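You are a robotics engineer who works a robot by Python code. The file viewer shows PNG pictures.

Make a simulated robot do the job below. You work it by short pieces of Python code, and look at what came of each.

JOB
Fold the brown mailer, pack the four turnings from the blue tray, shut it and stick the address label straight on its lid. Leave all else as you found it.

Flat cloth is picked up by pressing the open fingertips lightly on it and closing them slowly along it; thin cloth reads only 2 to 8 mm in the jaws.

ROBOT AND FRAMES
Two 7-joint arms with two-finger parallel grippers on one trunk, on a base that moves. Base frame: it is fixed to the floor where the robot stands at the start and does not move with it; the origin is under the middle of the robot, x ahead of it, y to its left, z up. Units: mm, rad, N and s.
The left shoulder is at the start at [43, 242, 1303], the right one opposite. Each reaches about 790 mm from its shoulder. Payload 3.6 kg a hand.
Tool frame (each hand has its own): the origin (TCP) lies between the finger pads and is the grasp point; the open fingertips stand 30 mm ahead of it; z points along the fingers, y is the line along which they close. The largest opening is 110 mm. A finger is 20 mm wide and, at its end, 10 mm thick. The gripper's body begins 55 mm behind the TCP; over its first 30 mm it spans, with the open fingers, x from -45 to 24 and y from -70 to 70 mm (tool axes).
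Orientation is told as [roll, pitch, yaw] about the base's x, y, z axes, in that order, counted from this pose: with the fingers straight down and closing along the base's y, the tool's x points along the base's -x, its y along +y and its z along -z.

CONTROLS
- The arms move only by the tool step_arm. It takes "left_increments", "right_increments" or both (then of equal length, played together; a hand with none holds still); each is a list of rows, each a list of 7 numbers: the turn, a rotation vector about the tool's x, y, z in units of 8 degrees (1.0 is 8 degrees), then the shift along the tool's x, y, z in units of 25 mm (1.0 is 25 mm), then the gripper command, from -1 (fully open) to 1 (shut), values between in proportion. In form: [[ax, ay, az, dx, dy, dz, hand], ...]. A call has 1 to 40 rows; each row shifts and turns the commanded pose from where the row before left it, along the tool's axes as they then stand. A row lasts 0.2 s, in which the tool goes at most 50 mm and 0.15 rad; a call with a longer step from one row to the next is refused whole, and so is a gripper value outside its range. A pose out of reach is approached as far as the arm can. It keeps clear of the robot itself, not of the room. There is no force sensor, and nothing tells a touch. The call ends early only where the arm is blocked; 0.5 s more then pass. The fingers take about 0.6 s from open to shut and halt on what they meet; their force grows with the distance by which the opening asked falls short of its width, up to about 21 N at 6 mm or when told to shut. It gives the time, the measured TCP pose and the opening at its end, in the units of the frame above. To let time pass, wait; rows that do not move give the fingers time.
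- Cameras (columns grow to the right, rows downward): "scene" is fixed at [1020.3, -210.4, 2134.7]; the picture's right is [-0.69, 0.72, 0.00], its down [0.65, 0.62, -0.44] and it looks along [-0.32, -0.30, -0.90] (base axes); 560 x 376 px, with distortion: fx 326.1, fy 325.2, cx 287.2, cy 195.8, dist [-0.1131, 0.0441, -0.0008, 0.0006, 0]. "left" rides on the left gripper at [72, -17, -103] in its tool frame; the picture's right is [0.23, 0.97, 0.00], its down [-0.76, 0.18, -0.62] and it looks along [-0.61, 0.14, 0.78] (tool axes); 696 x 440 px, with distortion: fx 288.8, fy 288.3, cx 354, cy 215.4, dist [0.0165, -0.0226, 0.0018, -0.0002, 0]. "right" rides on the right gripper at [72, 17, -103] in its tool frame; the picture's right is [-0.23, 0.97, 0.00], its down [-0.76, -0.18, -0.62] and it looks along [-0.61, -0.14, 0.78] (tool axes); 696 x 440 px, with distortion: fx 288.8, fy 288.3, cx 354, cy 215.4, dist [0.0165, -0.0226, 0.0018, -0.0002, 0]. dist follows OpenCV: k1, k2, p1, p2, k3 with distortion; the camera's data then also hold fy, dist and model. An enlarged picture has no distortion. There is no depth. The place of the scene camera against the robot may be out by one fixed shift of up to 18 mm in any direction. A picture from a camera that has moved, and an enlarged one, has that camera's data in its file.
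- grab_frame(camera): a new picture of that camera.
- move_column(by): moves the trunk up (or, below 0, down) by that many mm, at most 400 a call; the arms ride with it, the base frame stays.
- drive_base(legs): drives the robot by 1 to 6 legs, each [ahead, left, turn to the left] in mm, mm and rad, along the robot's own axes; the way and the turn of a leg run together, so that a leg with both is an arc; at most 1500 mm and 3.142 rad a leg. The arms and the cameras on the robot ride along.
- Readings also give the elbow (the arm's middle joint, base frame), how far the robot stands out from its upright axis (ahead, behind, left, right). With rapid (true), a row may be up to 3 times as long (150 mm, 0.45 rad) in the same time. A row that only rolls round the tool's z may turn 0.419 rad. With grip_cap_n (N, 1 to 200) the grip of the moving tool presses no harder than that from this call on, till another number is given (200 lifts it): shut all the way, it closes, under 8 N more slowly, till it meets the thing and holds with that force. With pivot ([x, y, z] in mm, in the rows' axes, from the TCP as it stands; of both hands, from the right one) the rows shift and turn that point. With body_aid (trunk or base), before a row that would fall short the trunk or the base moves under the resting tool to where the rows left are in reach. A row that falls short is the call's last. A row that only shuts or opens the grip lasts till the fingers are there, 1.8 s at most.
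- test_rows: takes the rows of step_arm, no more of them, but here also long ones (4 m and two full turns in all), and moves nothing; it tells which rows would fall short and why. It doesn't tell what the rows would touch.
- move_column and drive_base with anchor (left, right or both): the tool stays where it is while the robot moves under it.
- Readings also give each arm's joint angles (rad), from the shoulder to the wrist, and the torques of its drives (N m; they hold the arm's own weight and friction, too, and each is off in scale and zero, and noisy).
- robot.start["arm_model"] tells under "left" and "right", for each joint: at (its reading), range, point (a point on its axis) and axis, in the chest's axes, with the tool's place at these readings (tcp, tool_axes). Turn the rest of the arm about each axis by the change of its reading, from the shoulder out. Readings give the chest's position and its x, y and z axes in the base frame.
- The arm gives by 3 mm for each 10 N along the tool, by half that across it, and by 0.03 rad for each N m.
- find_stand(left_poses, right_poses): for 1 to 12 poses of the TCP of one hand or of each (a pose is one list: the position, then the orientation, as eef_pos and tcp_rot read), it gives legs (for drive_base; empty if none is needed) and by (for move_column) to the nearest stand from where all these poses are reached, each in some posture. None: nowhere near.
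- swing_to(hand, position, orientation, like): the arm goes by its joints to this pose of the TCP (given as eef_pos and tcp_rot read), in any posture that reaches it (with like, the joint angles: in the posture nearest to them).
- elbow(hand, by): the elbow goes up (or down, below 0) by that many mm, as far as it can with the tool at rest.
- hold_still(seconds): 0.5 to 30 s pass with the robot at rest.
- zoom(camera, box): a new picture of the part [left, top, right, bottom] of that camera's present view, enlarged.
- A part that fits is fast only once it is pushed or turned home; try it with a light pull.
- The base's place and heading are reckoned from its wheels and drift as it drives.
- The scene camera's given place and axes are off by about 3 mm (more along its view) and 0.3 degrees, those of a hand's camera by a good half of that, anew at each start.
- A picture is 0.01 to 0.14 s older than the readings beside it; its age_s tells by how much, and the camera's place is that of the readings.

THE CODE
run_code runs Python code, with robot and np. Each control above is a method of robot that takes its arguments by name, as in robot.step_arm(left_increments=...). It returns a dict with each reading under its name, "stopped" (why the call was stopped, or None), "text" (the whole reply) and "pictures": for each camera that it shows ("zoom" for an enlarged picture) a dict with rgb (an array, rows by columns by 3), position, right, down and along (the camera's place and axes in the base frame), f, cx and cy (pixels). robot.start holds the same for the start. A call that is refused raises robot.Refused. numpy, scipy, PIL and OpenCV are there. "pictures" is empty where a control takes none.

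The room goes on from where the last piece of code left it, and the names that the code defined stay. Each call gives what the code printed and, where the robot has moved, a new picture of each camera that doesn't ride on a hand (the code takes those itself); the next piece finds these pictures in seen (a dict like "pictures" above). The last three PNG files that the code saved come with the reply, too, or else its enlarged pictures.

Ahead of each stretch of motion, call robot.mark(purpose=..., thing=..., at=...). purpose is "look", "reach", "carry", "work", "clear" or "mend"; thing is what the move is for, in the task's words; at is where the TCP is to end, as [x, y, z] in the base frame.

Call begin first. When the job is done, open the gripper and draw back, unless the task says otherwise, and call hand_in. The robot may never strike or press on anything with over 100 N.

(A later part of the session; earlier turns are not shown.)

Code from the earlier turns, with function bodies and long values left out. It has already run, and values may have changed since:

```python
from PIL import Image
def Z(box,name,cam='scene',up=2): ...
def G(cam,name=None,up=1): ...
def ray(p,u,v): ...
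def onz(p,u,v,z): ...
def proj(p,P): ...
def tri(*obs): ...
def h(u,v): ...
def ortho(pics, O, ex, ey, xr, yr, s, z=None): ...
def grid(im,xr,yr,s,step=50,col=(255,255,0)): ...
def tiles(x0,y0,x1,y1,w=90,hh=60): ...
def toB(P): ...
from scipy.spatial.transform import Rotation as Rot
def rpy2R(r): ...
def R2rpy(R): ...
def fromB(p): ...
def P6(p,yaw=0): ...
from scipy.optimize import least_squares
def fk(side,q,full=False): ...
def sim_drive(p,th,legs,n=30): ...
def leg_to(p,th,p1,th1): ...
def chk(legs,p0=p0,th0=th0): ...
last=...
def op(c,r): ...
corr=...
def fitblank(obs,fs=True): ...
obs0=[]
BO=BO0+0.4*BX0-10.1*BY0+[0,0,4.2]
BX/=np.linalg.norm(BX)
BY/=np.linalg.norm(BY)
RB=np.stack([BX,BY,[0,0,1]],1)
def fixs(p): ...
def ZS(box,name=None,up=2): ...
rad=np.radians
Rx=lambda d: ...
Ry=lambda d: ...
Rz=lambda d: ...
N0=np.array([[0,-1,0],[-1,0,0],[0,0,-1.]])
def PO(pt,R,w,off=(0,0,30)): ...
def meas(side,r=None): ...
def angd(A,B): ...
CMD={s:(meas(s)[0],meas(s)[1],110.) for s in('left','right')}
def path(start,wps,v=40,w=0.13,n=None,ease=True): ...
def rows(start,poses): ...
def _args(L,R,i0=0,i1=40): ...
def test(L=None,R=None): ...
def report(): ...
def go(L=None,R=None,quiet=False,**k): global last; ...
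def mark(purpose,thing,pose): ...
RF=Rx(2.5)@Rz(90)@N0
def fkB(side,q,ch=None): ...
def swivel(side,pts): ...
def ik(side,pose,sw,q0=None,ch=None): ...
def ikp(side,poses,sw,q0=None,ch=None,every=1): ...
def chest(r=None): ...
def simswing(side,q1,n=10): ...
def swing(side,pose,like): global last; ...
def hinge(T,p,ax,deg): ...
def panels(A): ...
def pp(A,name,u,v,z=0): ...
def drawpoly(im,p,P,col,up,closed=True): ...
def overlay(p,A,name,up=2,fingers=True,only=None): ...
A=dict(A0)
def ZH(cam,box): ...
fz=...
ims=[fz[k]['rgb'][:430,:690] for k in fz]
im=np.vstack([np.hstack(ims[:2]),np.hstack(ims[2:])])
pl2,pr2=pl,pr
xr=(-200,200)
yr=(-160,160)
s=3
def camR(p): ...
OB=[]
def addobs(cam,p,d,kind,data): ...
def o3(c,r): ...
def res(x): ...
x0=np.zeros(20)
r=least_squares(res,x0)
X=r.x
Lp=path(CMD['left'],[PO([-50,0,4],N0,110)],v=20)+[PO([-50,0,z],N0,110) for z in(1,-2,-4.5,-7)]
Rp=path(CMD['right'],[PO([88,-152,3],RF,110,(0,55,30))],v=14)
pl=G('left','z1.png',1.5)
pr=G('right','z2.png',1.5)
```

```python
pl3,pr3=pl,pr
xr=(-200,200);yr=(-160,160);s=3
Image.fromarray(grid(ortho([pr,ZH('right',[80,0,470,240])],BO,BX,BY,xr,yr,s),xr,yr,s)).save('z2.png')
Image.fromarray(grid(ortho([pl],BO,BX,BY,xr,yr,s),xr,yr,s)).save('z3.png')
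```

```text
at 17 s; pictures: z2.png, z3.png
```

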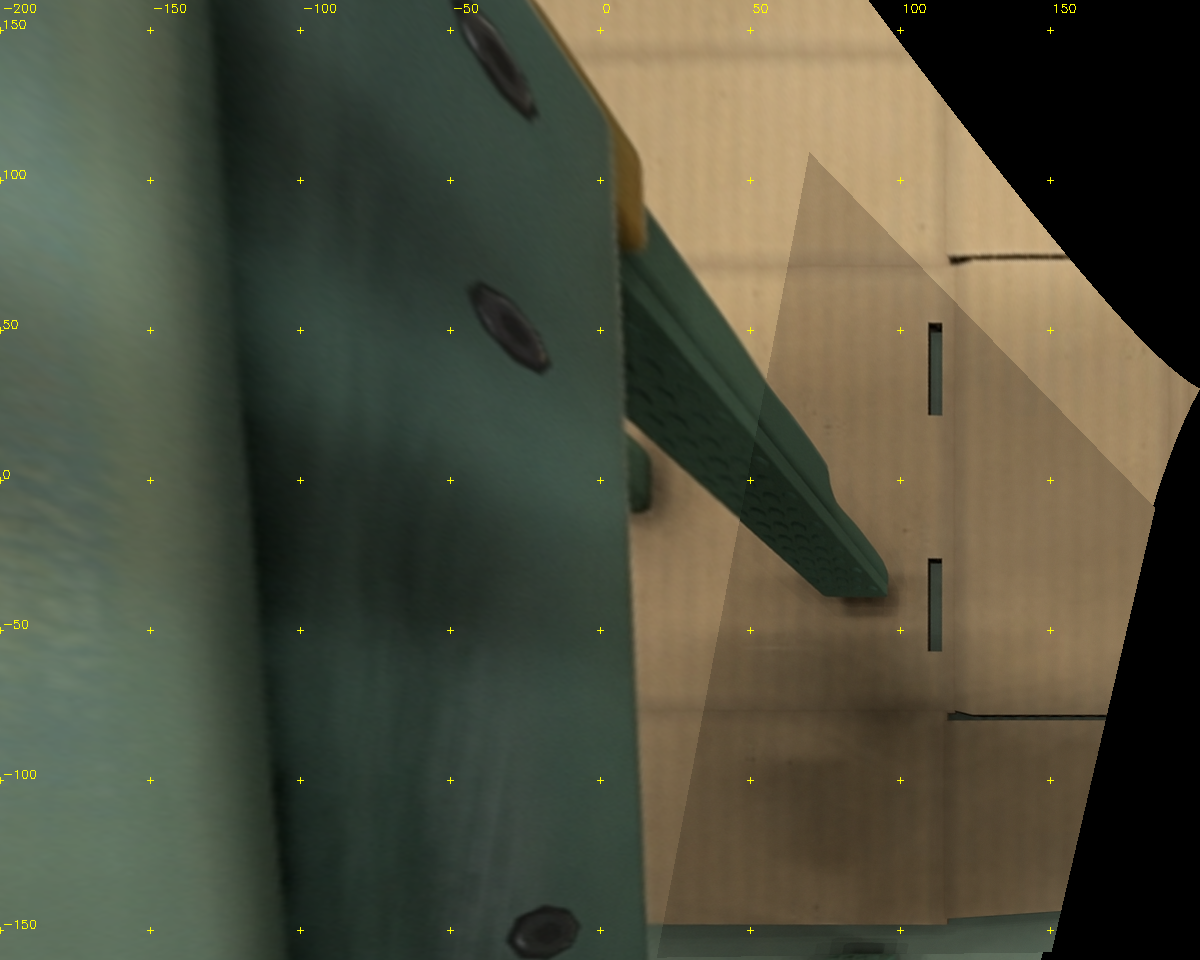

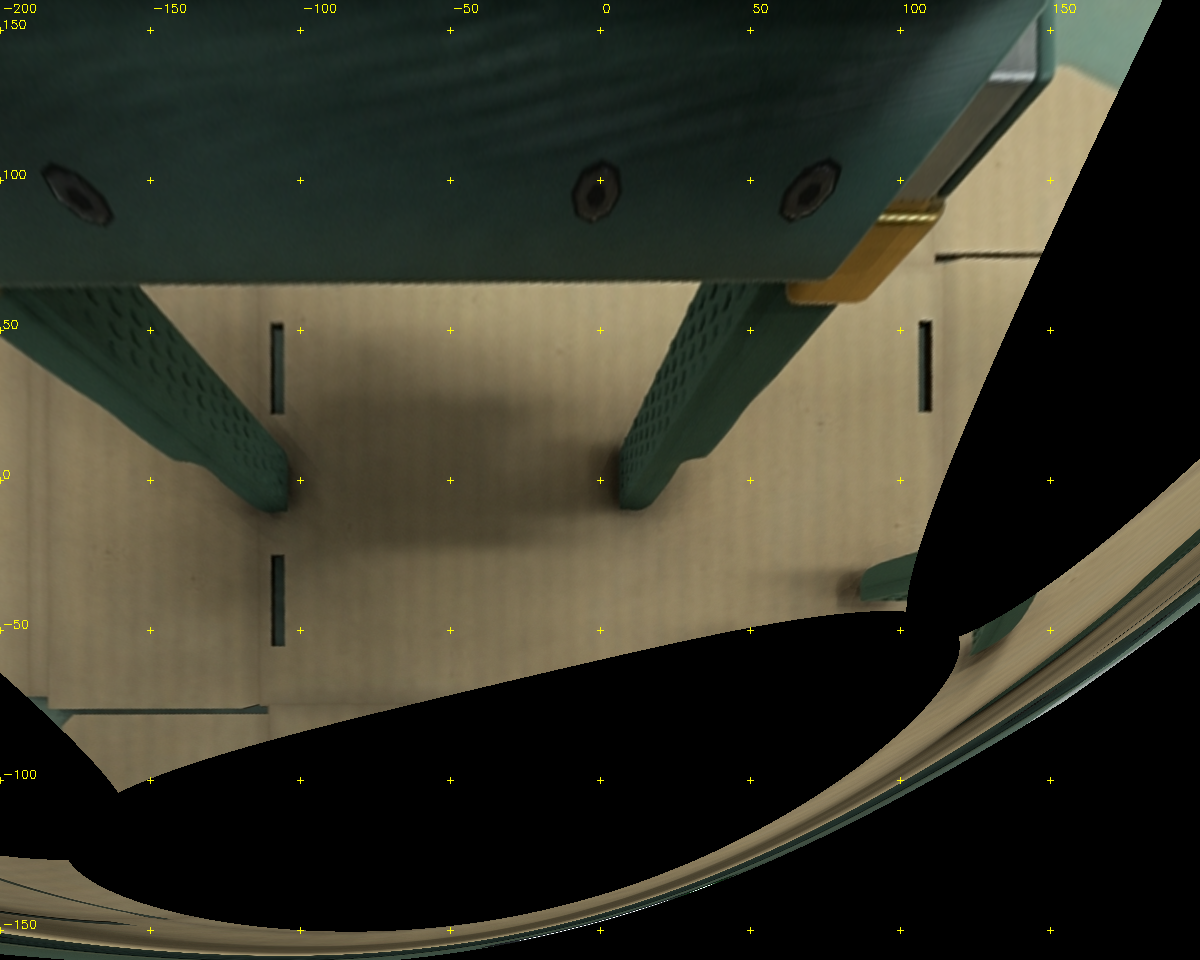

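```python
for cam,p,lst in[('right',pr3,[((935,323.5),(108.3,53.8)),((935,415),(108.3,23.9)),((935,559),(108.3,-23.9)),((935,651),(108.3,-53.8)),((947,924),(112,-144.3))]),
                 ('left',pl3,[((277.5,324),(-108.3,53.8)),((277.5,413.5),(-108.3,23.9)),((278,555),(-108.3,-23.9)),((278,645.5),(-108.3,-53.8)),((925,321),(108.3,53.8)),((925,411),(108.3,23.9)),((48,708),(-185.8,-74.8))])]:
    for a_,m in lst:
        d=fromB(o3(*a_))-p['position'];addobs(cam,p,d/np.linalg.norm(d),'b',np.array([m[0],m[1],0.]))
keys=sorted({tuple(np.round(o[1],1)) for o in OB if o[4]=='b'})
def res(x,zc=True):
    out=[]
    for cam,o,Rc,dc,kind,data in OB:
        k=0 if cam=='left' else 6
        o2=o+Rc@x[k:k+3];d=Rc@Rot.from_rotvec(x[k+3:k+6]).as_matrix()@dc
        if kind=='b':
            j=20+6*keys.index(tuple(np.round(o,1)));o2=o2+x[j:j+3];d=Rot.from_rotvec(x[j+3:j+6]).as_matrix()@d
            P=fromB(Rz(x[15])@data*x[16]+x[12:15]);sg=0.3
        else:
            P0,R,w,ky,xx=data;P=P0+R@np.array([xx*(10-x[18]),ky*(w/2+x[17]),30-x[19]]);sg=0.15
        e=(P-o2)-d*(d@(P-o2));out+=list(e/sg)
    for k in(0,6): out+=list(x[k:k+3]/1.8)+list(x[k+3:k+6]/0.0035)
    for j in range(len(keys)): out+=list(x[20+6*j:23+6*j]/0.5)+list(x[23+6*j:26+6*j]/0.0015)
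    return np.array(out+[(x[16]-1)/0.004,x[17]/0.7,x[18]/0.5,x[19]/1.0,(x[14]+0.3)/0.5*zc])
for zc in(False,True):
    x0=np.zeros(20+6*len(keys));x0[16]=1
    r=least_squares(res,x0,args=(zc,));X=r.x;np.set_printoptions(suppress=True,linewidth=200);print(np.round(X[:20],4),np.sum(r.fun**2))
    print(np.round(X[20:].reshape(-1,6),4))
```

```text
[ 0.6513  0.9589 -0.384  -0.0006  0.0019  0.0025 -1.8027 -0.5163  4.3287  0.0003  0.002  -0.0013 -0.0978  0.2519 -2.0673  0.0588  1.0086  0.5451  0.261   0.8361] 101.69140747469575
[[-0.0803  0.4228  0.9858 -0.0003 -0.0016 -0.0004]
 [ 0.656  -0.4035  1.029  -0.0009 -0.0014 -0.0008]
 [-0.1431  0.4116  0.4075 -0.0004  0.      0.0011]
 [-0.2171 -0.2475 -1.0066  0.0003  0.0005 -0.0001]
 [-0.324  -0.2024 -0.4599  0.      0.0006 -0.0003]
 [ 0.1085  0.019  -0.9557  0.0004  0.0012  0.0019]]
[ 0.6359  1.5013 -1.5145 -0.0007  0.0019  0.0024 -1.8102  0.0137  3.2231  0.0002  0.002  -0.0014  0.0663  0.0098 -0.6696  0.0699  1.0081  0.7441  0.226   1.5824] 104.30367675493824
[[-0.0586  0.4118  1.0206 -0.0003 -0.0017 -0.0004]
 [ 0.7637 -0.3474  1.1109 -0.0009 -0.0015 -0.0007]
 [-0.0533  0.4716  0.4786 -0.0004 -0.0001  0.0012]
 [-0.2829 -0.3002 -0.93    0.0002  0.0006 -0.0001]
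 [-0.3941 -0.255  -0.3992 -0.0001  0.0007 -0.0003]
 [ 0.0252  0.0191 -0.9114  0.0003  0.0013  0.0019]]
at 17 s; pictures: none, as the robot has not moved
```

```python
CAL={'left':X[0:6].copy(),'right':X[6:12].copy()}
def fixh(p,cam):
    q=dict(p);Rc=camR(p);q['position']=np.array(p['position'])+Rc@CAL[cam][:3];R2=Rc@Rot.from_rotvec(CAL[cam][3:]).as_matrix()
    q['right'],q['down'],q['along']=R2.T;return q
def H(cam,box=None): return fixh(ZH(cam,box) if box else G(cam),cam)
SC=1.008;_pan=panels
def panels(A):
    out={}
    for k,(T,poly) in _pan({**A,'x':A['x']/SC,'y':A['y']/SC}).items():
        T=T.copy();T[:3,3]*=SC;T[2,3]-=0.4;out[k]=(T,[(a*SC,b*SC) for a,b in poly])
    return out
Rp=[PO([88,-151.5,z],RF,110,(0,55,30)) for z in(0,-1.8,-2.9,-2.9)]
mark('reach','edge of the front wall',Rp[-1]);go(R=Rp)
P,R,w=meas('right');print('outer pad edge',P+R@[0,w/2,30],'outer corner',P+R@[0,w/2+10,30],'inner',P+R@[0,-w/2,30])
overlay(H('right',[380,60,560,220]),A,'z1.png')
```

```text
left tcp [-51.2   0.   29.7] tip [-51.2   0.1  -0.3] err [-1.2  0.   6.7] rot err [0.1 0.1 0.1] w 110.1 / 110.0 elbow [-252. -209.  200.]
   q [0.539, 0.567, -0.894, 1.862, 1.443, -2.107, 1.555] tq [5.6, 2.56, 1.11, 1.3, 0.04, 0.39, 0.12]
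right tcp [ 88.4 -98.   29.4] tip [ 88.4 -96.7  -0.6] err [ 0.4 -0.1 -0.1] rot err [ 0. -0. -0.] w 109.9 / 110.0 elbow [374. -82. 214.]
   q [0.836, 0.103, -1.566, 1.796, 1.424, -2.053, 0.85] tq [8.91, -4.72, 5.53, 3.71, -0.08, 0.09, -0.08]
t 18.0 stopped None chest [ 150.7 -338.1  438.7]
outer pad edge [  88.34088647 -151.5835839    -2.98798462] outer corner [  88.33460158 -161.57390349   -3.42784266] inner [ 88.40995739 -41.78997166   1.84605525]
at 18 s; pictures: scene, z1.png
```

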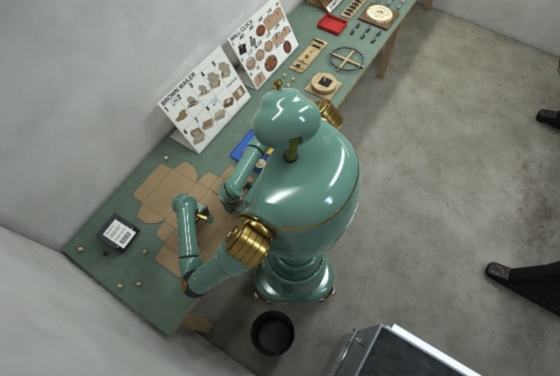

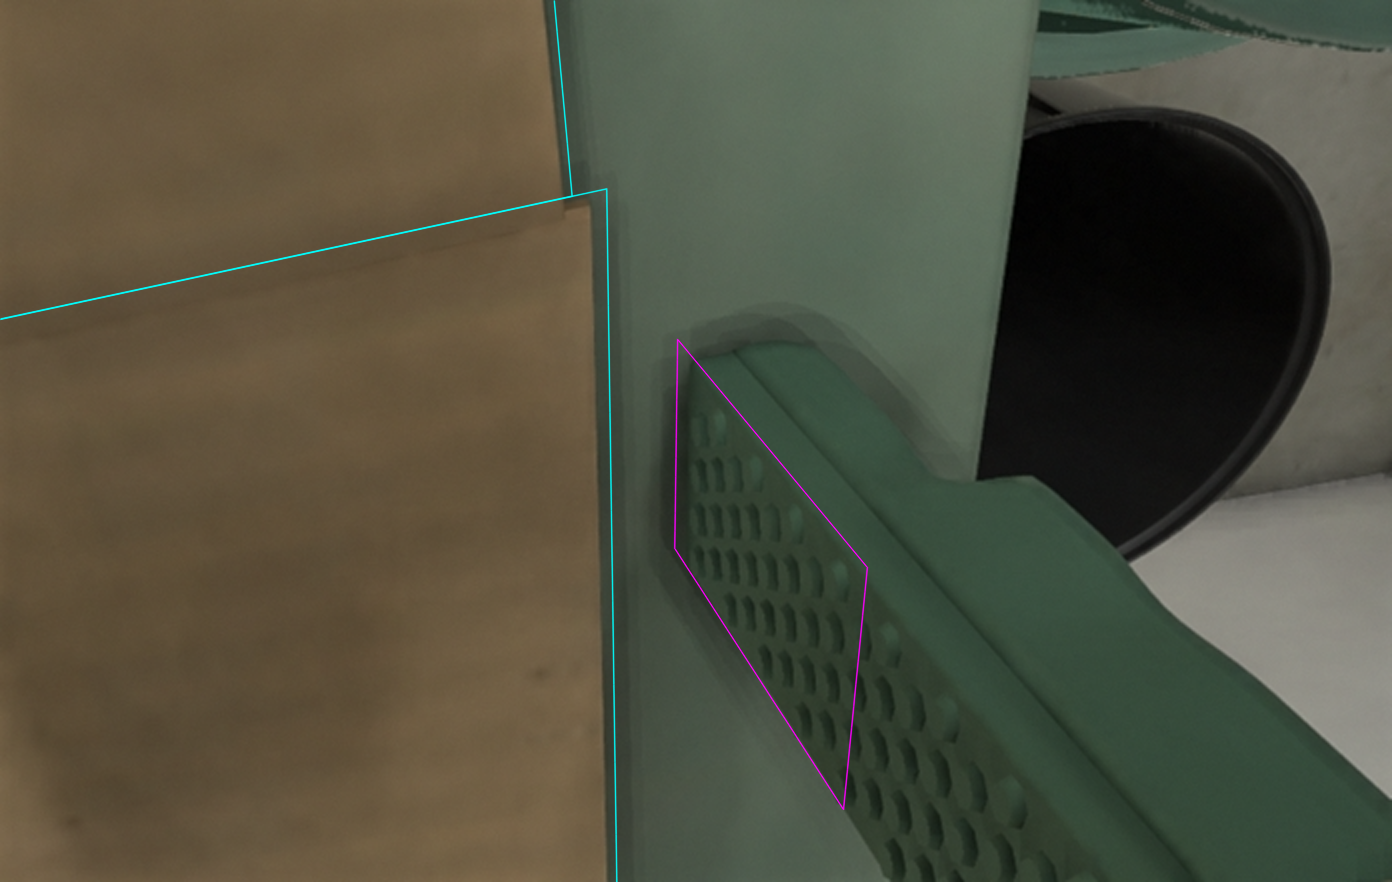

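```python
def edges(side,k=1):
    P,R,w=meas(side);print(side,'pad edge',np.round(P+R@[0,k*w/2,30],1),'back corner',np.round(P+R@[0,k*(w/2+10),30],1),'other',np.round(P+R@[0,-k*w/2,30],1))
Rp=[PO([88,-151.5,z],RF,110,(0,55,30)) for z in(-4.1,)]
go(R=Rp);edges('right')
```

```text
left tcp [-51.2   0.   29.7] tip [-51.2   0.1  -0.3] err [-1.2  0.   6.7] rot err [0.1 0.1 0.1] w 110.1 / 110.0 elbow [-252. -209.  200.]
   q [0.539, 0.567, -0.894, 1.862, 1.443, -2.107, 1.555] tq [5.45, 2.44, 1.22, 1.28, -0.06, 0.56, 0.0]
right tcp [ 88.5 -98.2  27.5] tip [ 88.5 -96.9  -2.5] err [ 0.5 -0.4 -0.8] rot err [ 0.   0.1 -0. ] w 109.8 / 110.0 elbow [376. -78. 213.]
   q [0.834, 0.105, -1.566, 1.796, 1.421, -2.049, 0.846] tq [8.9, -3.22, 5.07, 3.87, 0.13, -0.18, -0.12]
t 18.4 stopped None chest [ 150.6 -338.1  438.7]
right pad edge [  88.4 -151.8   -4.9] back corner [  88.4 -161.8   -5.3] other [ 88.5 -42.1  -0.1]
at 18 s; pictures: scene
```

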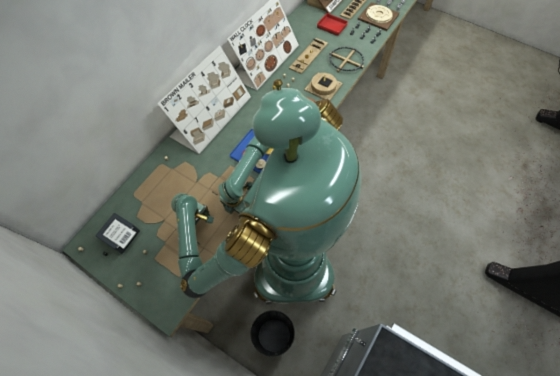

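```python
r=robot.grab_frame(camera='right');print(r.keys());print(r['text'])
pr4=fixh(r['pictures']['right'],'right');z4=H('right',[80,0,470,240])
xr=(-200,200);yr=(-160,160);s=3
Image.fromarray(grid(ortho([pr4,z4],BO+[0,0,-0.4],BX,BY,xr,yr,s),xr,yr,s)).save('z2.png')
overlay(H('right',[380,60,560,220]),A,'z1.png')
overlay(H('left',[0,0,110,70]),A,'z3.png')
print(fkB('right',last['right_joint angles'])[0],fkB('left',last['left_joint angles'])[0])
```

```text
dict_keys(['stopped', 'text', 'taken', 'pictures'])
taken
[ 87.63366993 -98.83024307  28.49380924] [-51.19907445   1.02281063  28.51907289]
at 18 s; pictures: z2.png, z1.png, z3.png
```

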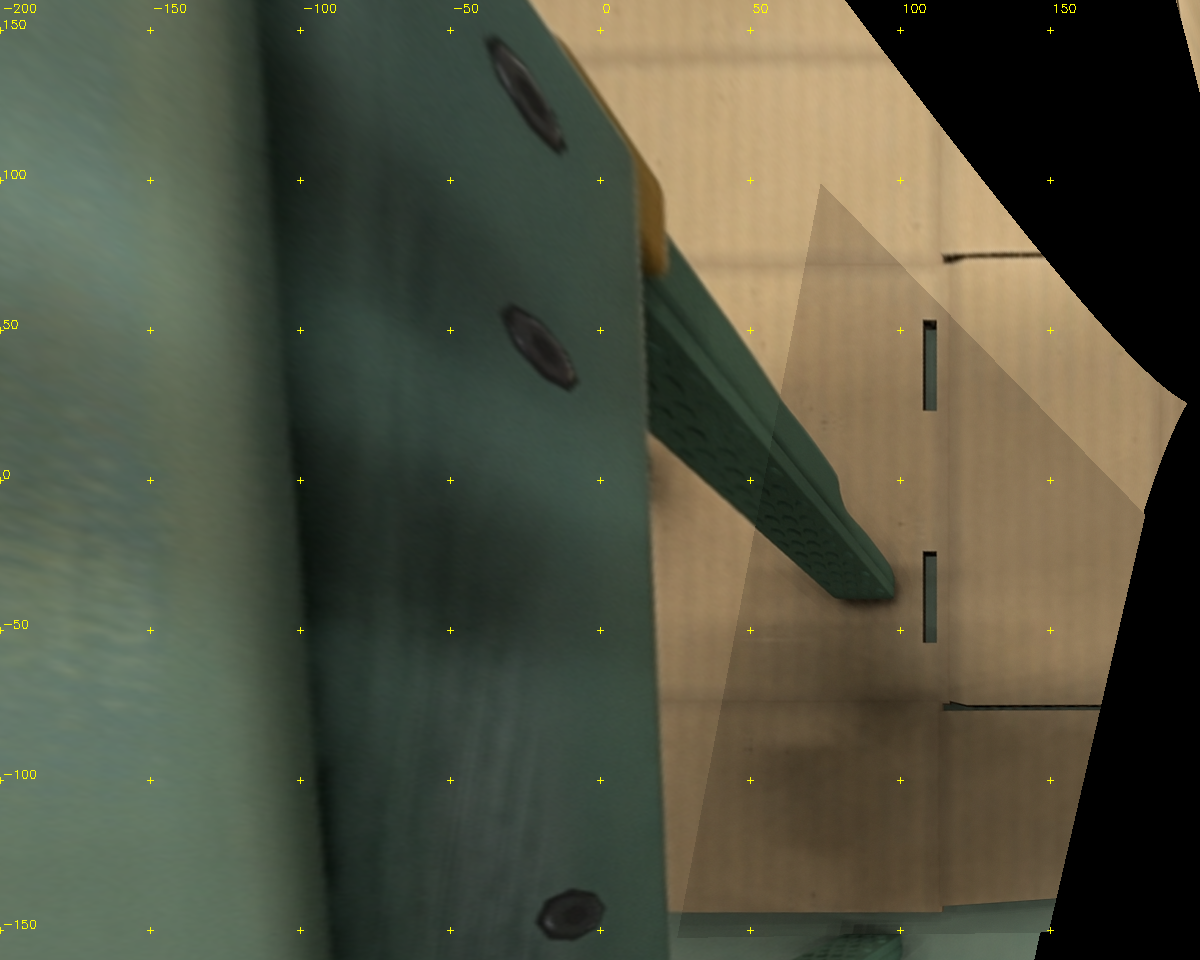

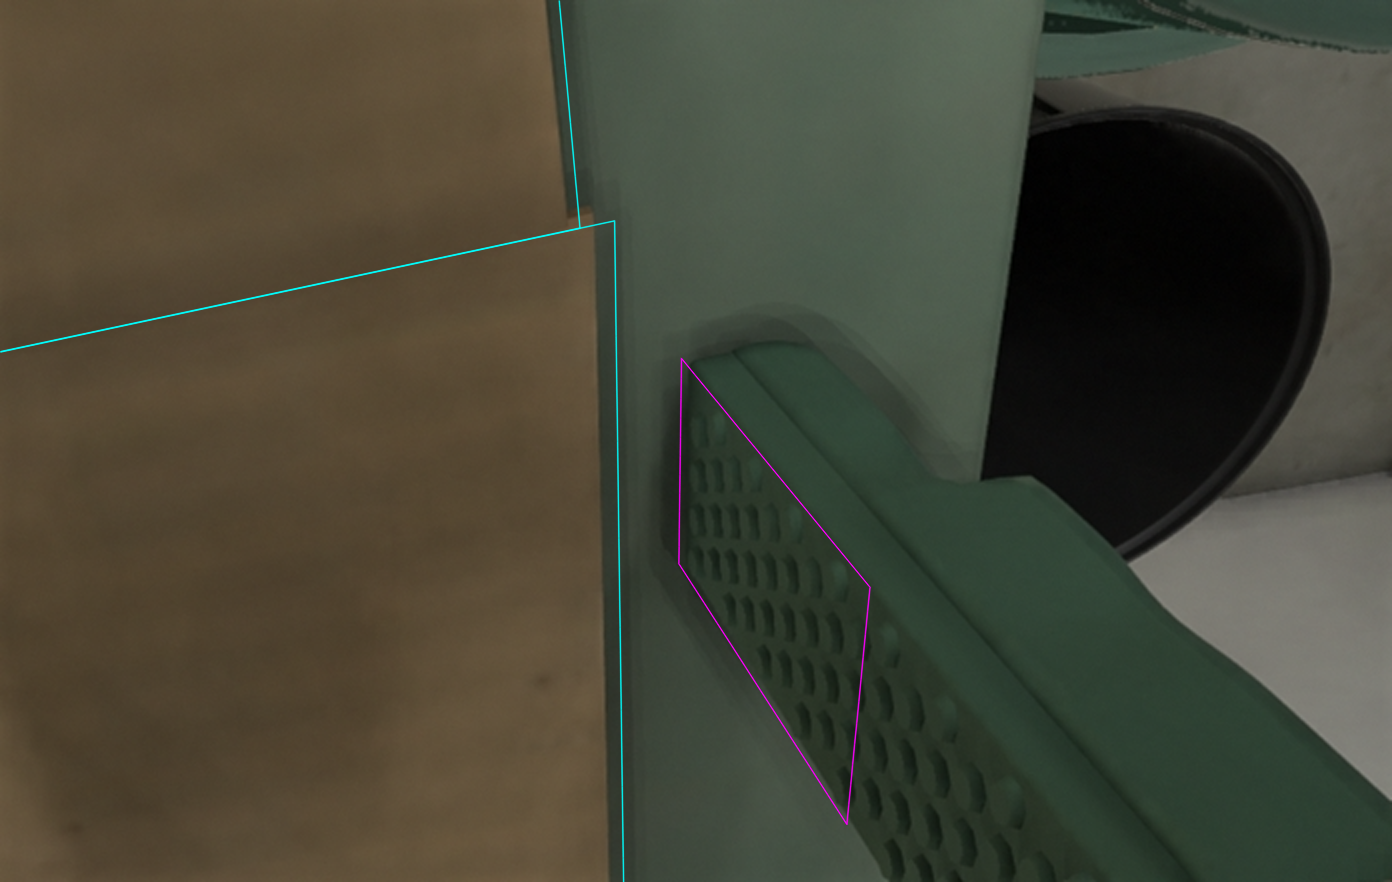

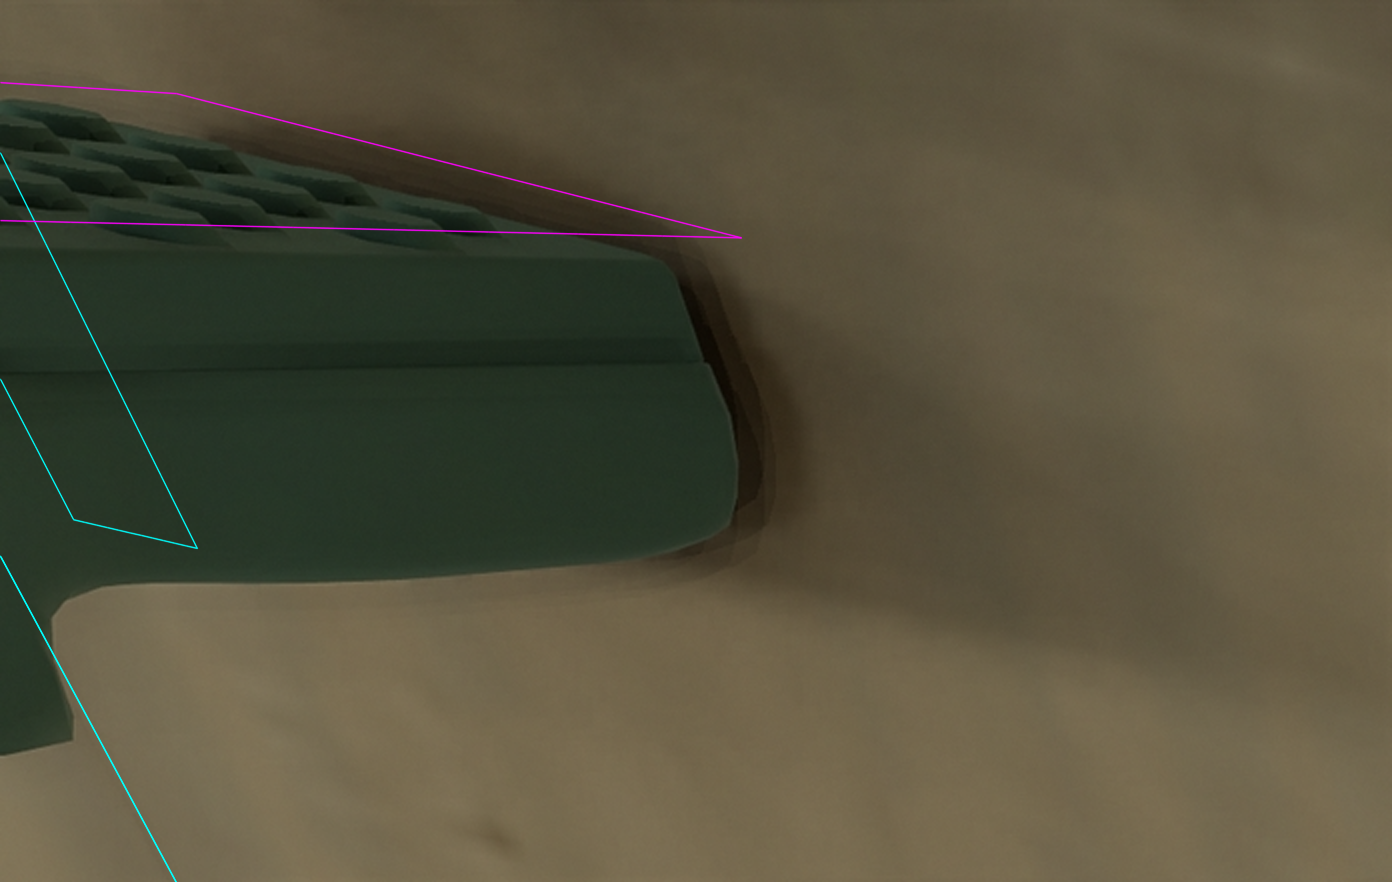

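```python
def nomcam(side,pose):
    P,R=pose[0],pose[1];sg=-1 if side=='left' else 1
    return P+R@np.array([72,17*sg,-103.])
for side,p in(('right',G('right')),('left',G('left'))):
    P,R,w=meas(side);print(side,'cam in tool',R.T@(toB(p['position'])-P),np.round(R.T@RB.T@camR(p),4).T.tolist())
def pnp(p,pairs):
    # pairs: (point seen on plane in ortho, model point) -> correction of camera pose
    o=toB(p['position']);ds=[(a-o)/np.linalg.norm(a-o) for a,b in pairs]
    def f(x):
        out=[]
        for d,(a,b) in zip(ds,pairs):
            d=Rot.from_rotvec(x[3:]).as_matrix()@d;e=b-o-x[:3];out+=list((e-d*(d@e))/0.2)
        return out+list(x[3:]/0.002)+list(x[:3]/3)
    r=least_squares(f,np.zeros(6));return o+r.x[:3],r.x
prs=[((930,320.5),(108.3,53.8)),((930,410.5),(108.3,23.9)),((930,551.5),(108.3,-23.9)),((930,642),(108.3,-53.8)),((942.5,912),(112,-144.3))]
oc,x=pnp(pr4,[(o3(*a)+[0,0,-0.4],np.array([b[0]*SC,b[1]*SC,-0.4])) for a,b in prs]);print(oc,x)
P,R,w=meas('right');Rc=RB.T@camR(G('right'));tcp=oc-(nomcam('right',(np.zeros(3),R))+Rc@CAL['right'][:3]);print('tcp from picture',tcp,'cmd',CMD['right'][0],'read',P)
```

```text
right cam in tool [  72.55060111   16.93925246 -104.29133236] [[-0.2283, 0.9736, 0.0005], [-0.7627, -0.1784, -0.6217], [-0.6052, -0.1423, 0.7832]]
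left cam in tool [  72.25649413  -17.66624418 -101.7624335 ] [[0.2283, 0.9736, -0.0001], [-0.7605, 0.1783, -0.6244], [-0.6079, 0.1426, 0.7812]]
[ 159.2795616  -118.65039267  130.02466053] [-0.44309439 -1.18479626  1.63630958 -0.00004837  0.0000396  -0.00165358]
tcp from picture [ 88.64010812 -99.42392023  30.42796038] cmd [ 88.         -97.86092943  28.27051295] read [ 88.53001466 -98.24266442  27.5       ]
at 18 s; pictures: none, as the robot has not moved
```

```python
p_=PO([88,-151.5,-5.0],RF,110,(0,55,30))
Rp=[p_,(p_[0],p_[1],84)]
mark('work','fold the front wall of the mailer',p_);go(R=Rp,grip_cap_n=5);edges('right')
overlay(H('right',[380,60,560,220]),A,'z1.png')
```

```text
left tcp [-51.1   0.4  29.8] tip [-51.1   0.5  -0.2] err [-1.1  0.4  6.8] rot err [0.2 0.  0.4] w 110.0 / 110.0 elbow [-252. -209.  200.]
   q [0.539, 0.567, -0.894, 1.861, 1.442, -2.105, 1.557] tq [5.27, 2.04, 0.35, 1.39, 0.25, 0.07, 0.1]
right tcp [  88.9 -101.8   26.8] tip [  89.  -100.9   -3.2] err [ 0.9 -3.9 -0.6] rot err [-0.7 -0.2  0.4] w 85.4 / 84 elbow [377. -80. 213.]
   q [0.834, 0.103, -1.567, 1.791, 1.433, -2.047, 0.84] tq [12.13, -3.21, 6.36, 2.49, -1.41, -0.9, 0.01]
t 20.7 stopped None chest [ 150.9 -338.5  438.6]
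right pad edge [  89.3 -143.5   -4.5] back corner [  89.4 -153.5   -4.8] other [ 88.8 -58.2  -1.9]
at 21 s; pictures: scene, z1.png
```

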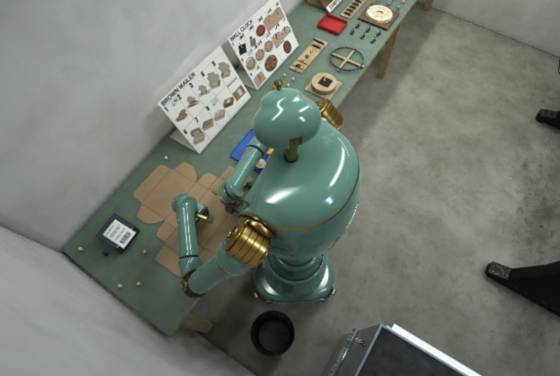

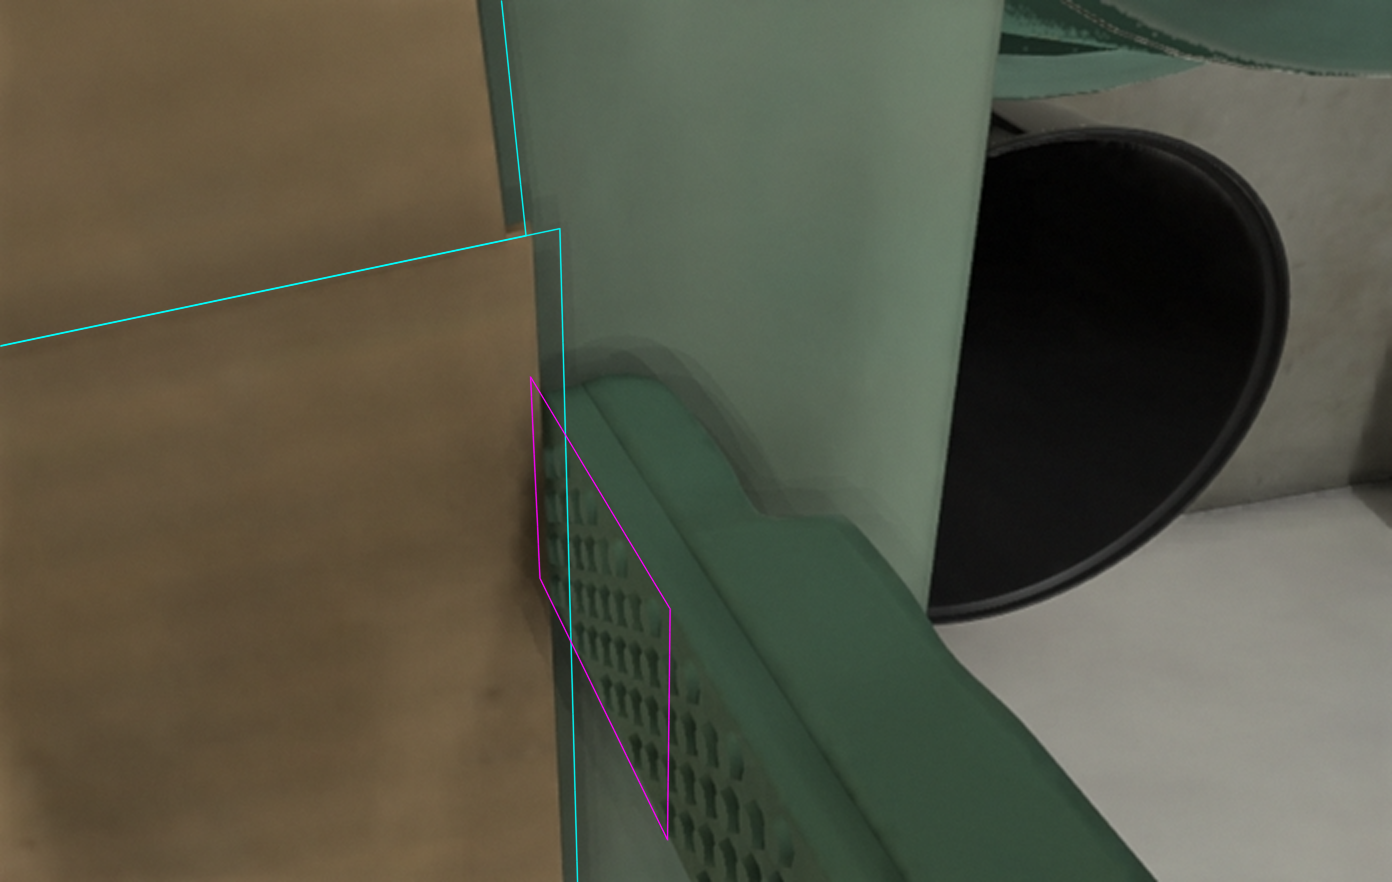

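```python
c0=CMD['right']
Rp=[(c0[0]+[0,71*(1-np.cos(rad(a))),71*np.sin(rad(a))],c0[1],84) for a in(4,11,20,29,36,40)]
mark('work','fold the front wall of the mailer',Rp[-1]);go(R=Rp);edges('right')
A['F']=40
overlay(H('right'),A,'z1.png');overlay(H('left'),A,'z2.png')
```

```text
left tcp [-49.8   0.9  28.7] tip [-49.8   1.   -1.3] err [0.2 0.9 5.7] rot err [0.2 0.  0.5] w 110.0 / 110.0 elbow [-248. -206.  201.]
   q [0.538, 0.565, -0.894, 1.861, 1.438, -2.105, 1.557] tq [4.87, 2.65, 0.73, 1.46, 0.22, 0.37, -0.11]
right tcp [ 87.5 -82.3  73.4] tip [ 87.5 -81.1  43.4] err [-0.5 -1.1  0.4] rot err [-0.2  0.  -0.2] w 83.9 / 84 elbow [374. -61. 238.]
   q [0.93, 0.103, -1.518, 1.852, 1.592, -2.15, 0.925] tq [10.27, -3.44, 5.98, 3.67, 0.06, -0.02, -0.03]
t 22.4 stopped None chest [ 150.7 -338.   439.3]
right pad edge [  87.4 -123.    41.7] back corner [  87.4 -133.    41.3] other [ 87.6 -39.2  45.1]
at 22 s; pictures: scene, z1.png, z2.png
```

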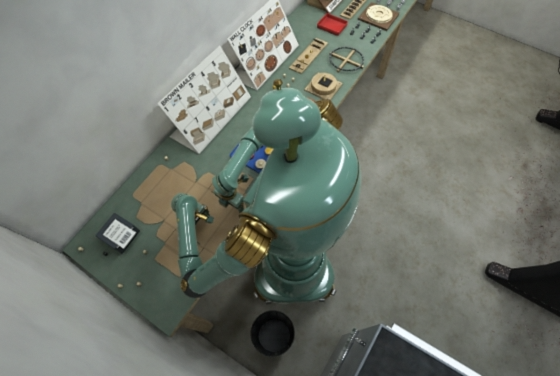

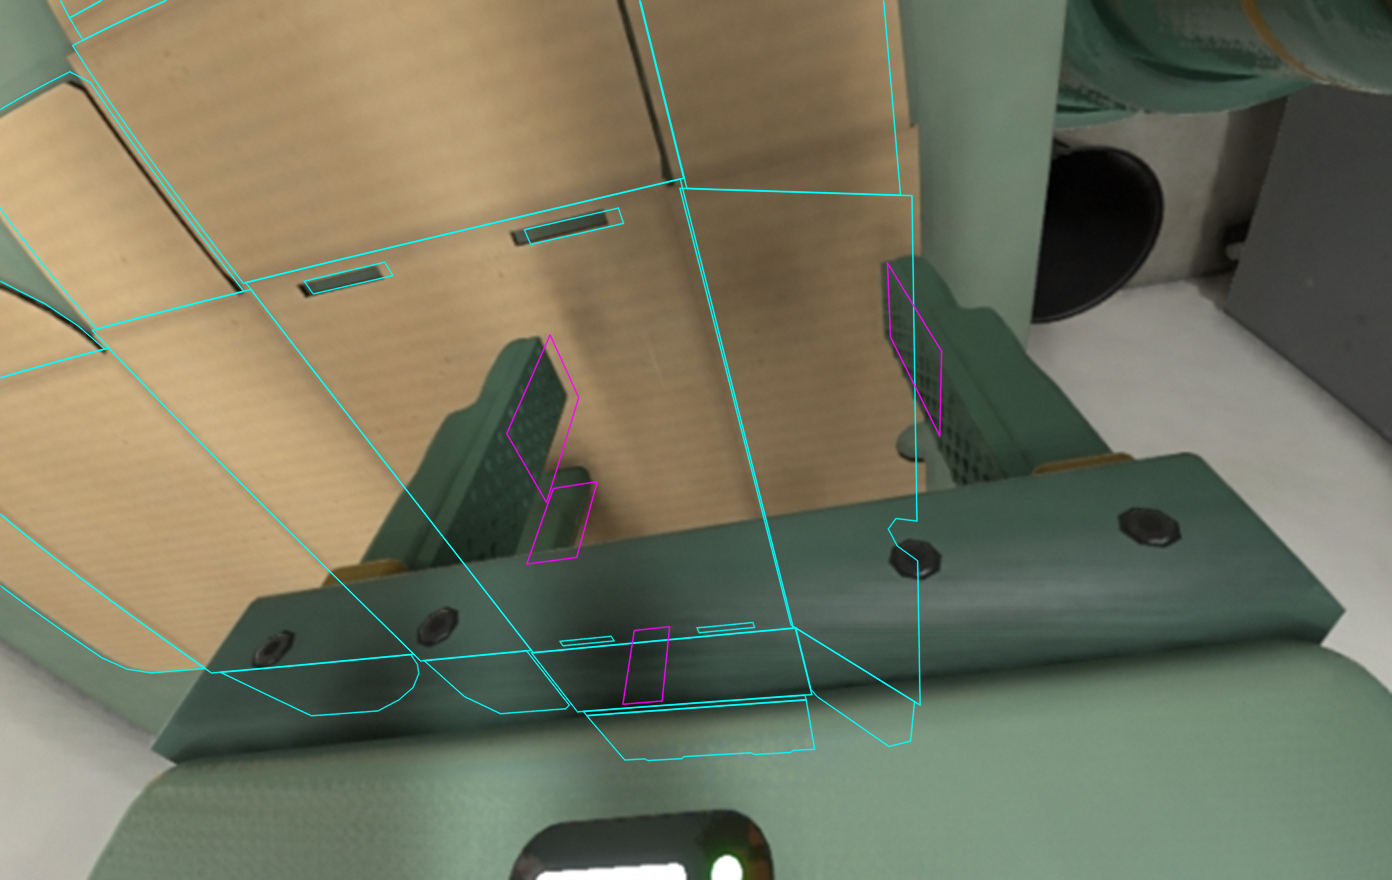

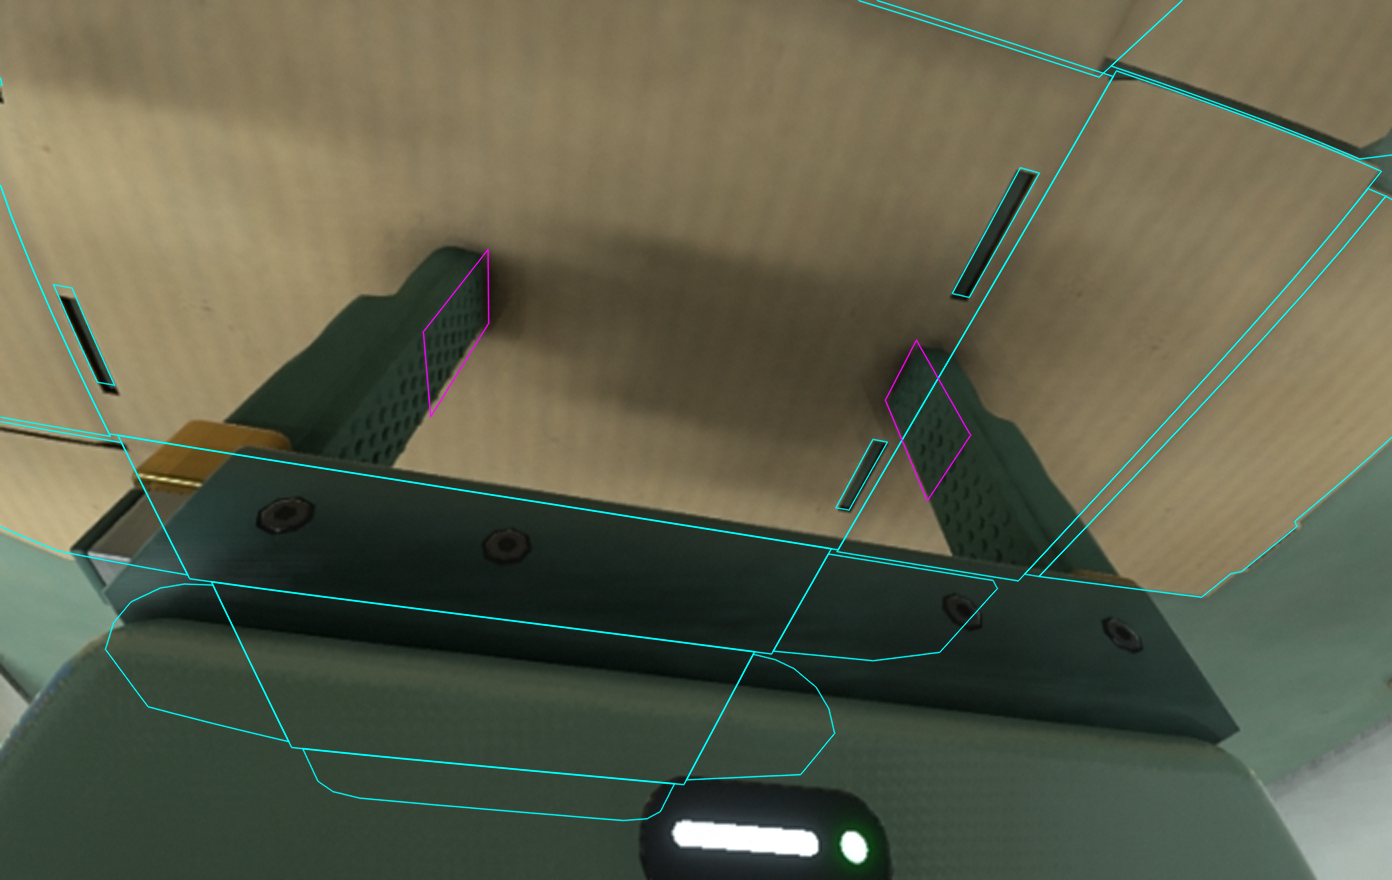

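```python
xr=(-200,200);yr=(-160,160);s=3
Image.fromarray(grid(ortho([H('right'),H('right',[130,20,480,250])],BO+[0,0,-0.9],BX,BY,xr,yr,s),xr,yr,s)).save('z1.png')
A['F']=0
overlay(H('right',[310,20,500,140]),None,'z2.png',fingers=False)
overlay(H('left',[520,0,696,110]),None,'z3.png',fingers=False)
```

```text
at 22 s; pictures: z1.png, z2.png, z3.png
```

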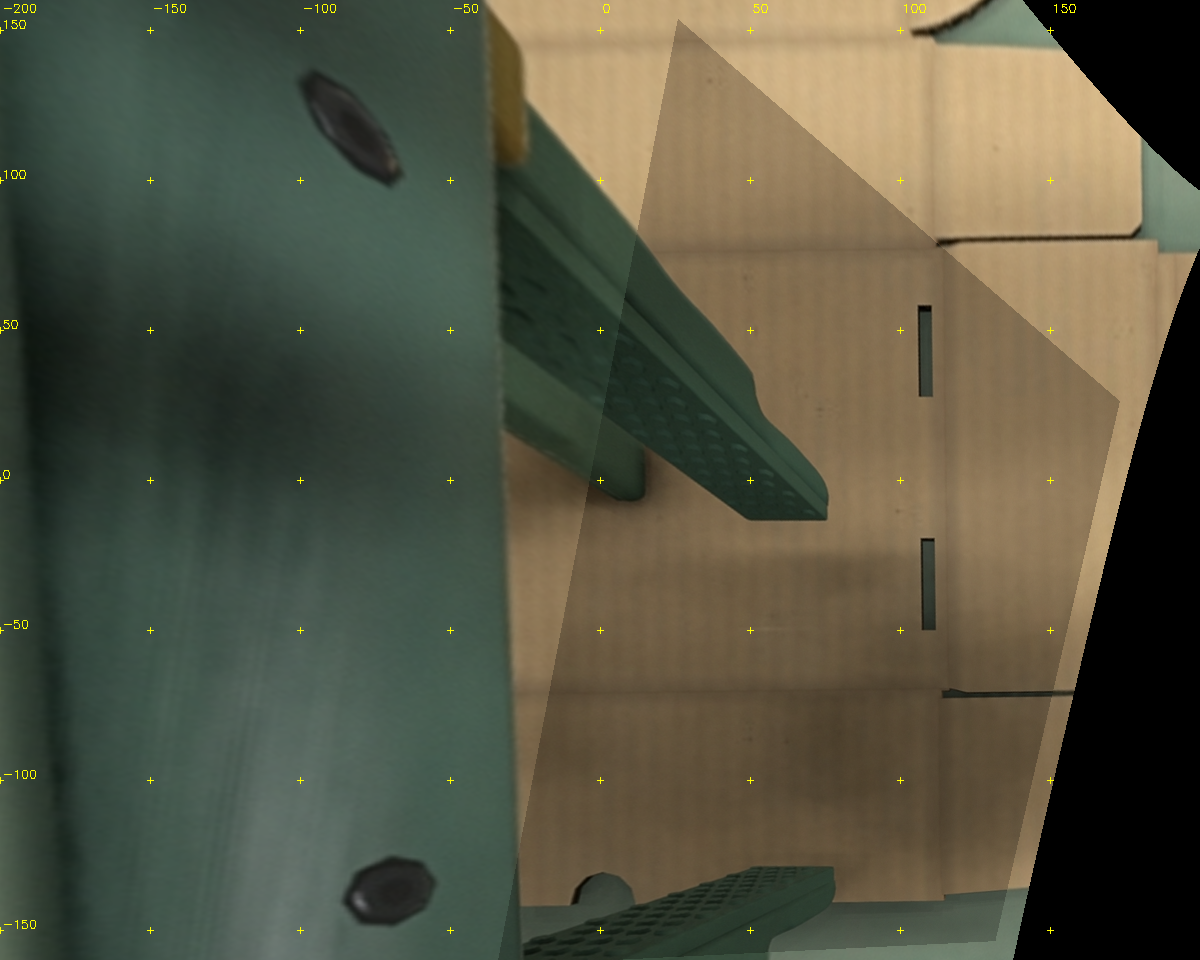

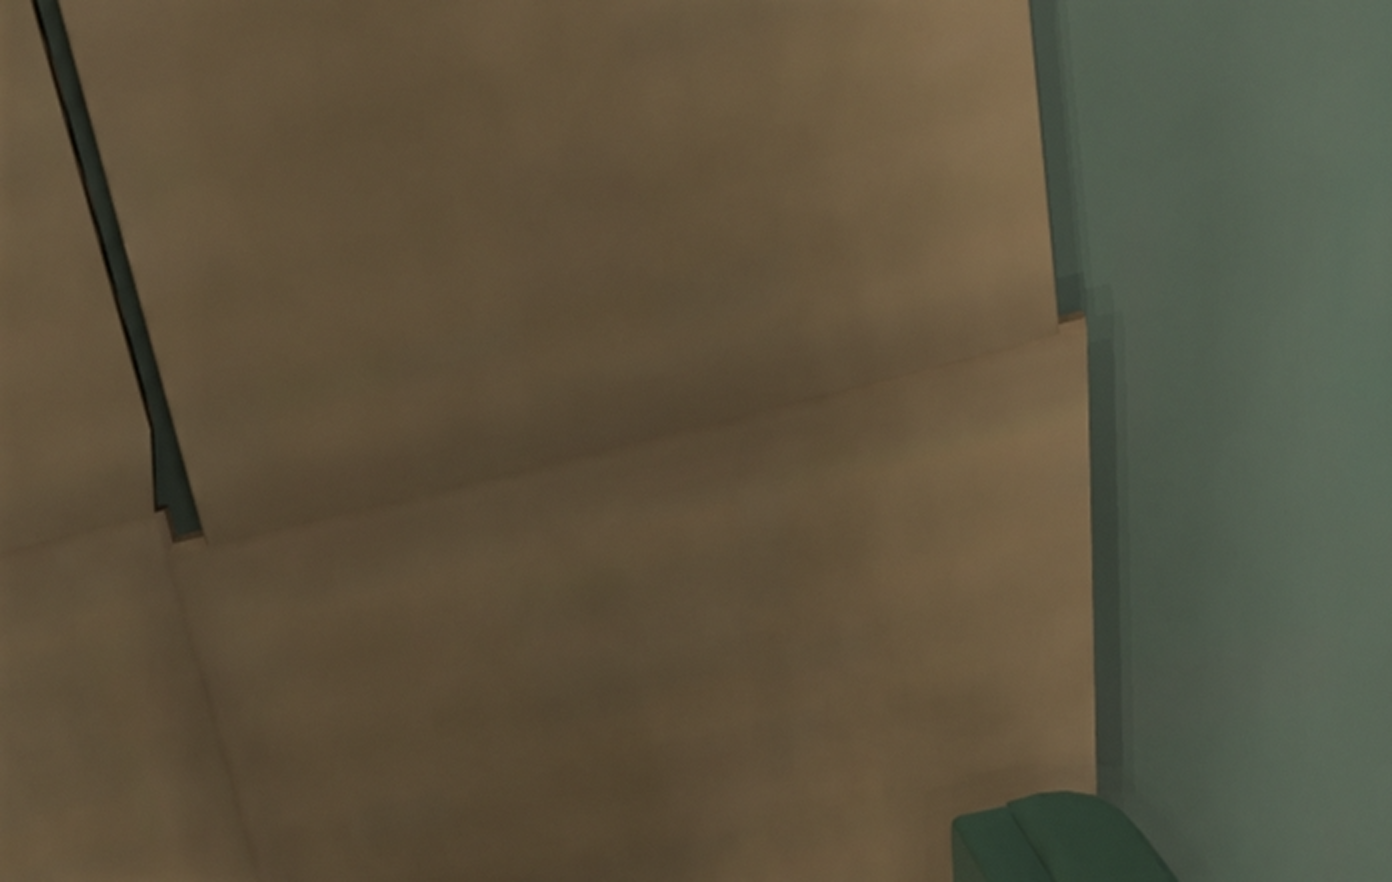

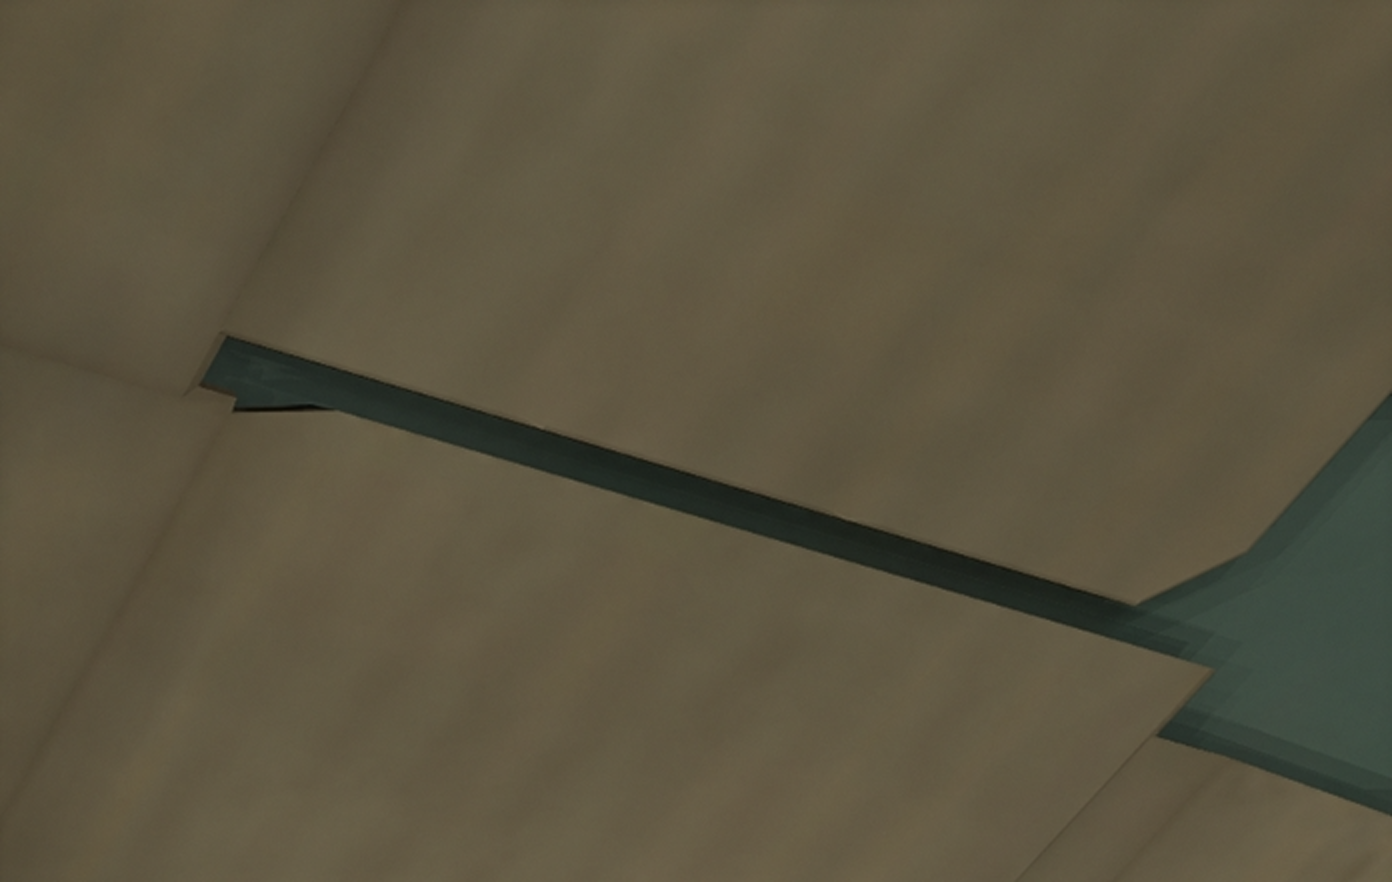

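```python
def jac(side,q,off=(0,0,30)):
    J=np.zeros((3,7));P,R,_=fkB(side,q);p0=P+R@np.array(off,float)
    for i in range(7):
        q2=np.array(q,float);q2[i]+=1e-4;P,R,_=fkB(side,q2);J[:,i]=(P+R@np.array(off,float)-p0)/1e-4/1000
    return J
def force(side,dtq,off=(0,0,30)):
    J=jac(side,last[side+'_joint angles'],off);W=np.diag(1/np.array([.5,.6,.35,.25,.12,.15,.1]))
    return np.round(np.linalg.lstsq(W@J.T,W@np.array(dtq),rcond=None)[0],1)
print('push was',force('right',np.array([12.13,-3.21,6.36,2.49,-1.41,-0.9,0.01])-[8.9,-3.8,5.3,3.8,0,0,0],(0,43,30)))
print('hold is',force('left',np.array([5.3,2.3,0.9,1.25,0.05,0.4,0])-[10.6,2.7,4.3,3.7,0,0,0]))
RF=Rx(2.8)@Rz(90)@N0
Rp=path(CMD['right'],[PO([66,-146.5,12],RF,110,(0,55,30)),PO([62,-146.5,-1],RF,110,(0,55,30))],v=16)+[PO([62,-146.5,-4.8],RF,110,(0,55,30))]
Lp=[PO([-50,0,-9],N0,110)]
test(Lp,Rp)
mark('mend','front wall of the mailer',Rp[-1]);go(Lp,Rp);edges('right')
overlay(H('right',[380,60,560,220]),None,'z1.png')
```

```text
push was [-0.7  6.4  0.1]
hold is [  2.2   0.9 -15.1]
TEST 7 rows: every row is in reach
left tcp [-49.8   0.8  28.7] tip [-49.8   0.9  -1.3] err [0.2 0.8 7.7] rot err [0.3 0.  0.5] w 110.0 / 110.0 elbow [-248. -206.  201.]
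   q [0.536, 0.567, -0.892, 1.861, 1.435, -2.101, 1.555] tq [3.06, 2.97, 0.16, 0.9, 0.49, 0.39, -0.09]
right tcp [ 62.2 -93.5  28.2] tip [ 62.1 -92.2  -1.8] err [ 0.2 -0.5  0.3] rot err [-0.2  0.3  0.1] w 109.8 / 110.0 elbow [352. -82. 215.]
   q [0.838, 0.024, -1.555, 1.695, 1.414, -2.033, 0.815] tq [8.26, -3.95, 5.02, 2.74, -0.4, 0.06, 0.02]
t 24.0 stopped None chest [ 150.7 -338.8  439.5]
right pad edge [  62.1 -147.    -4.2] back corner [  62.1 -157.    -4.7] other [ 62.  -37.3   0.7]
at 24 s; pictures: scene, z1.png
```

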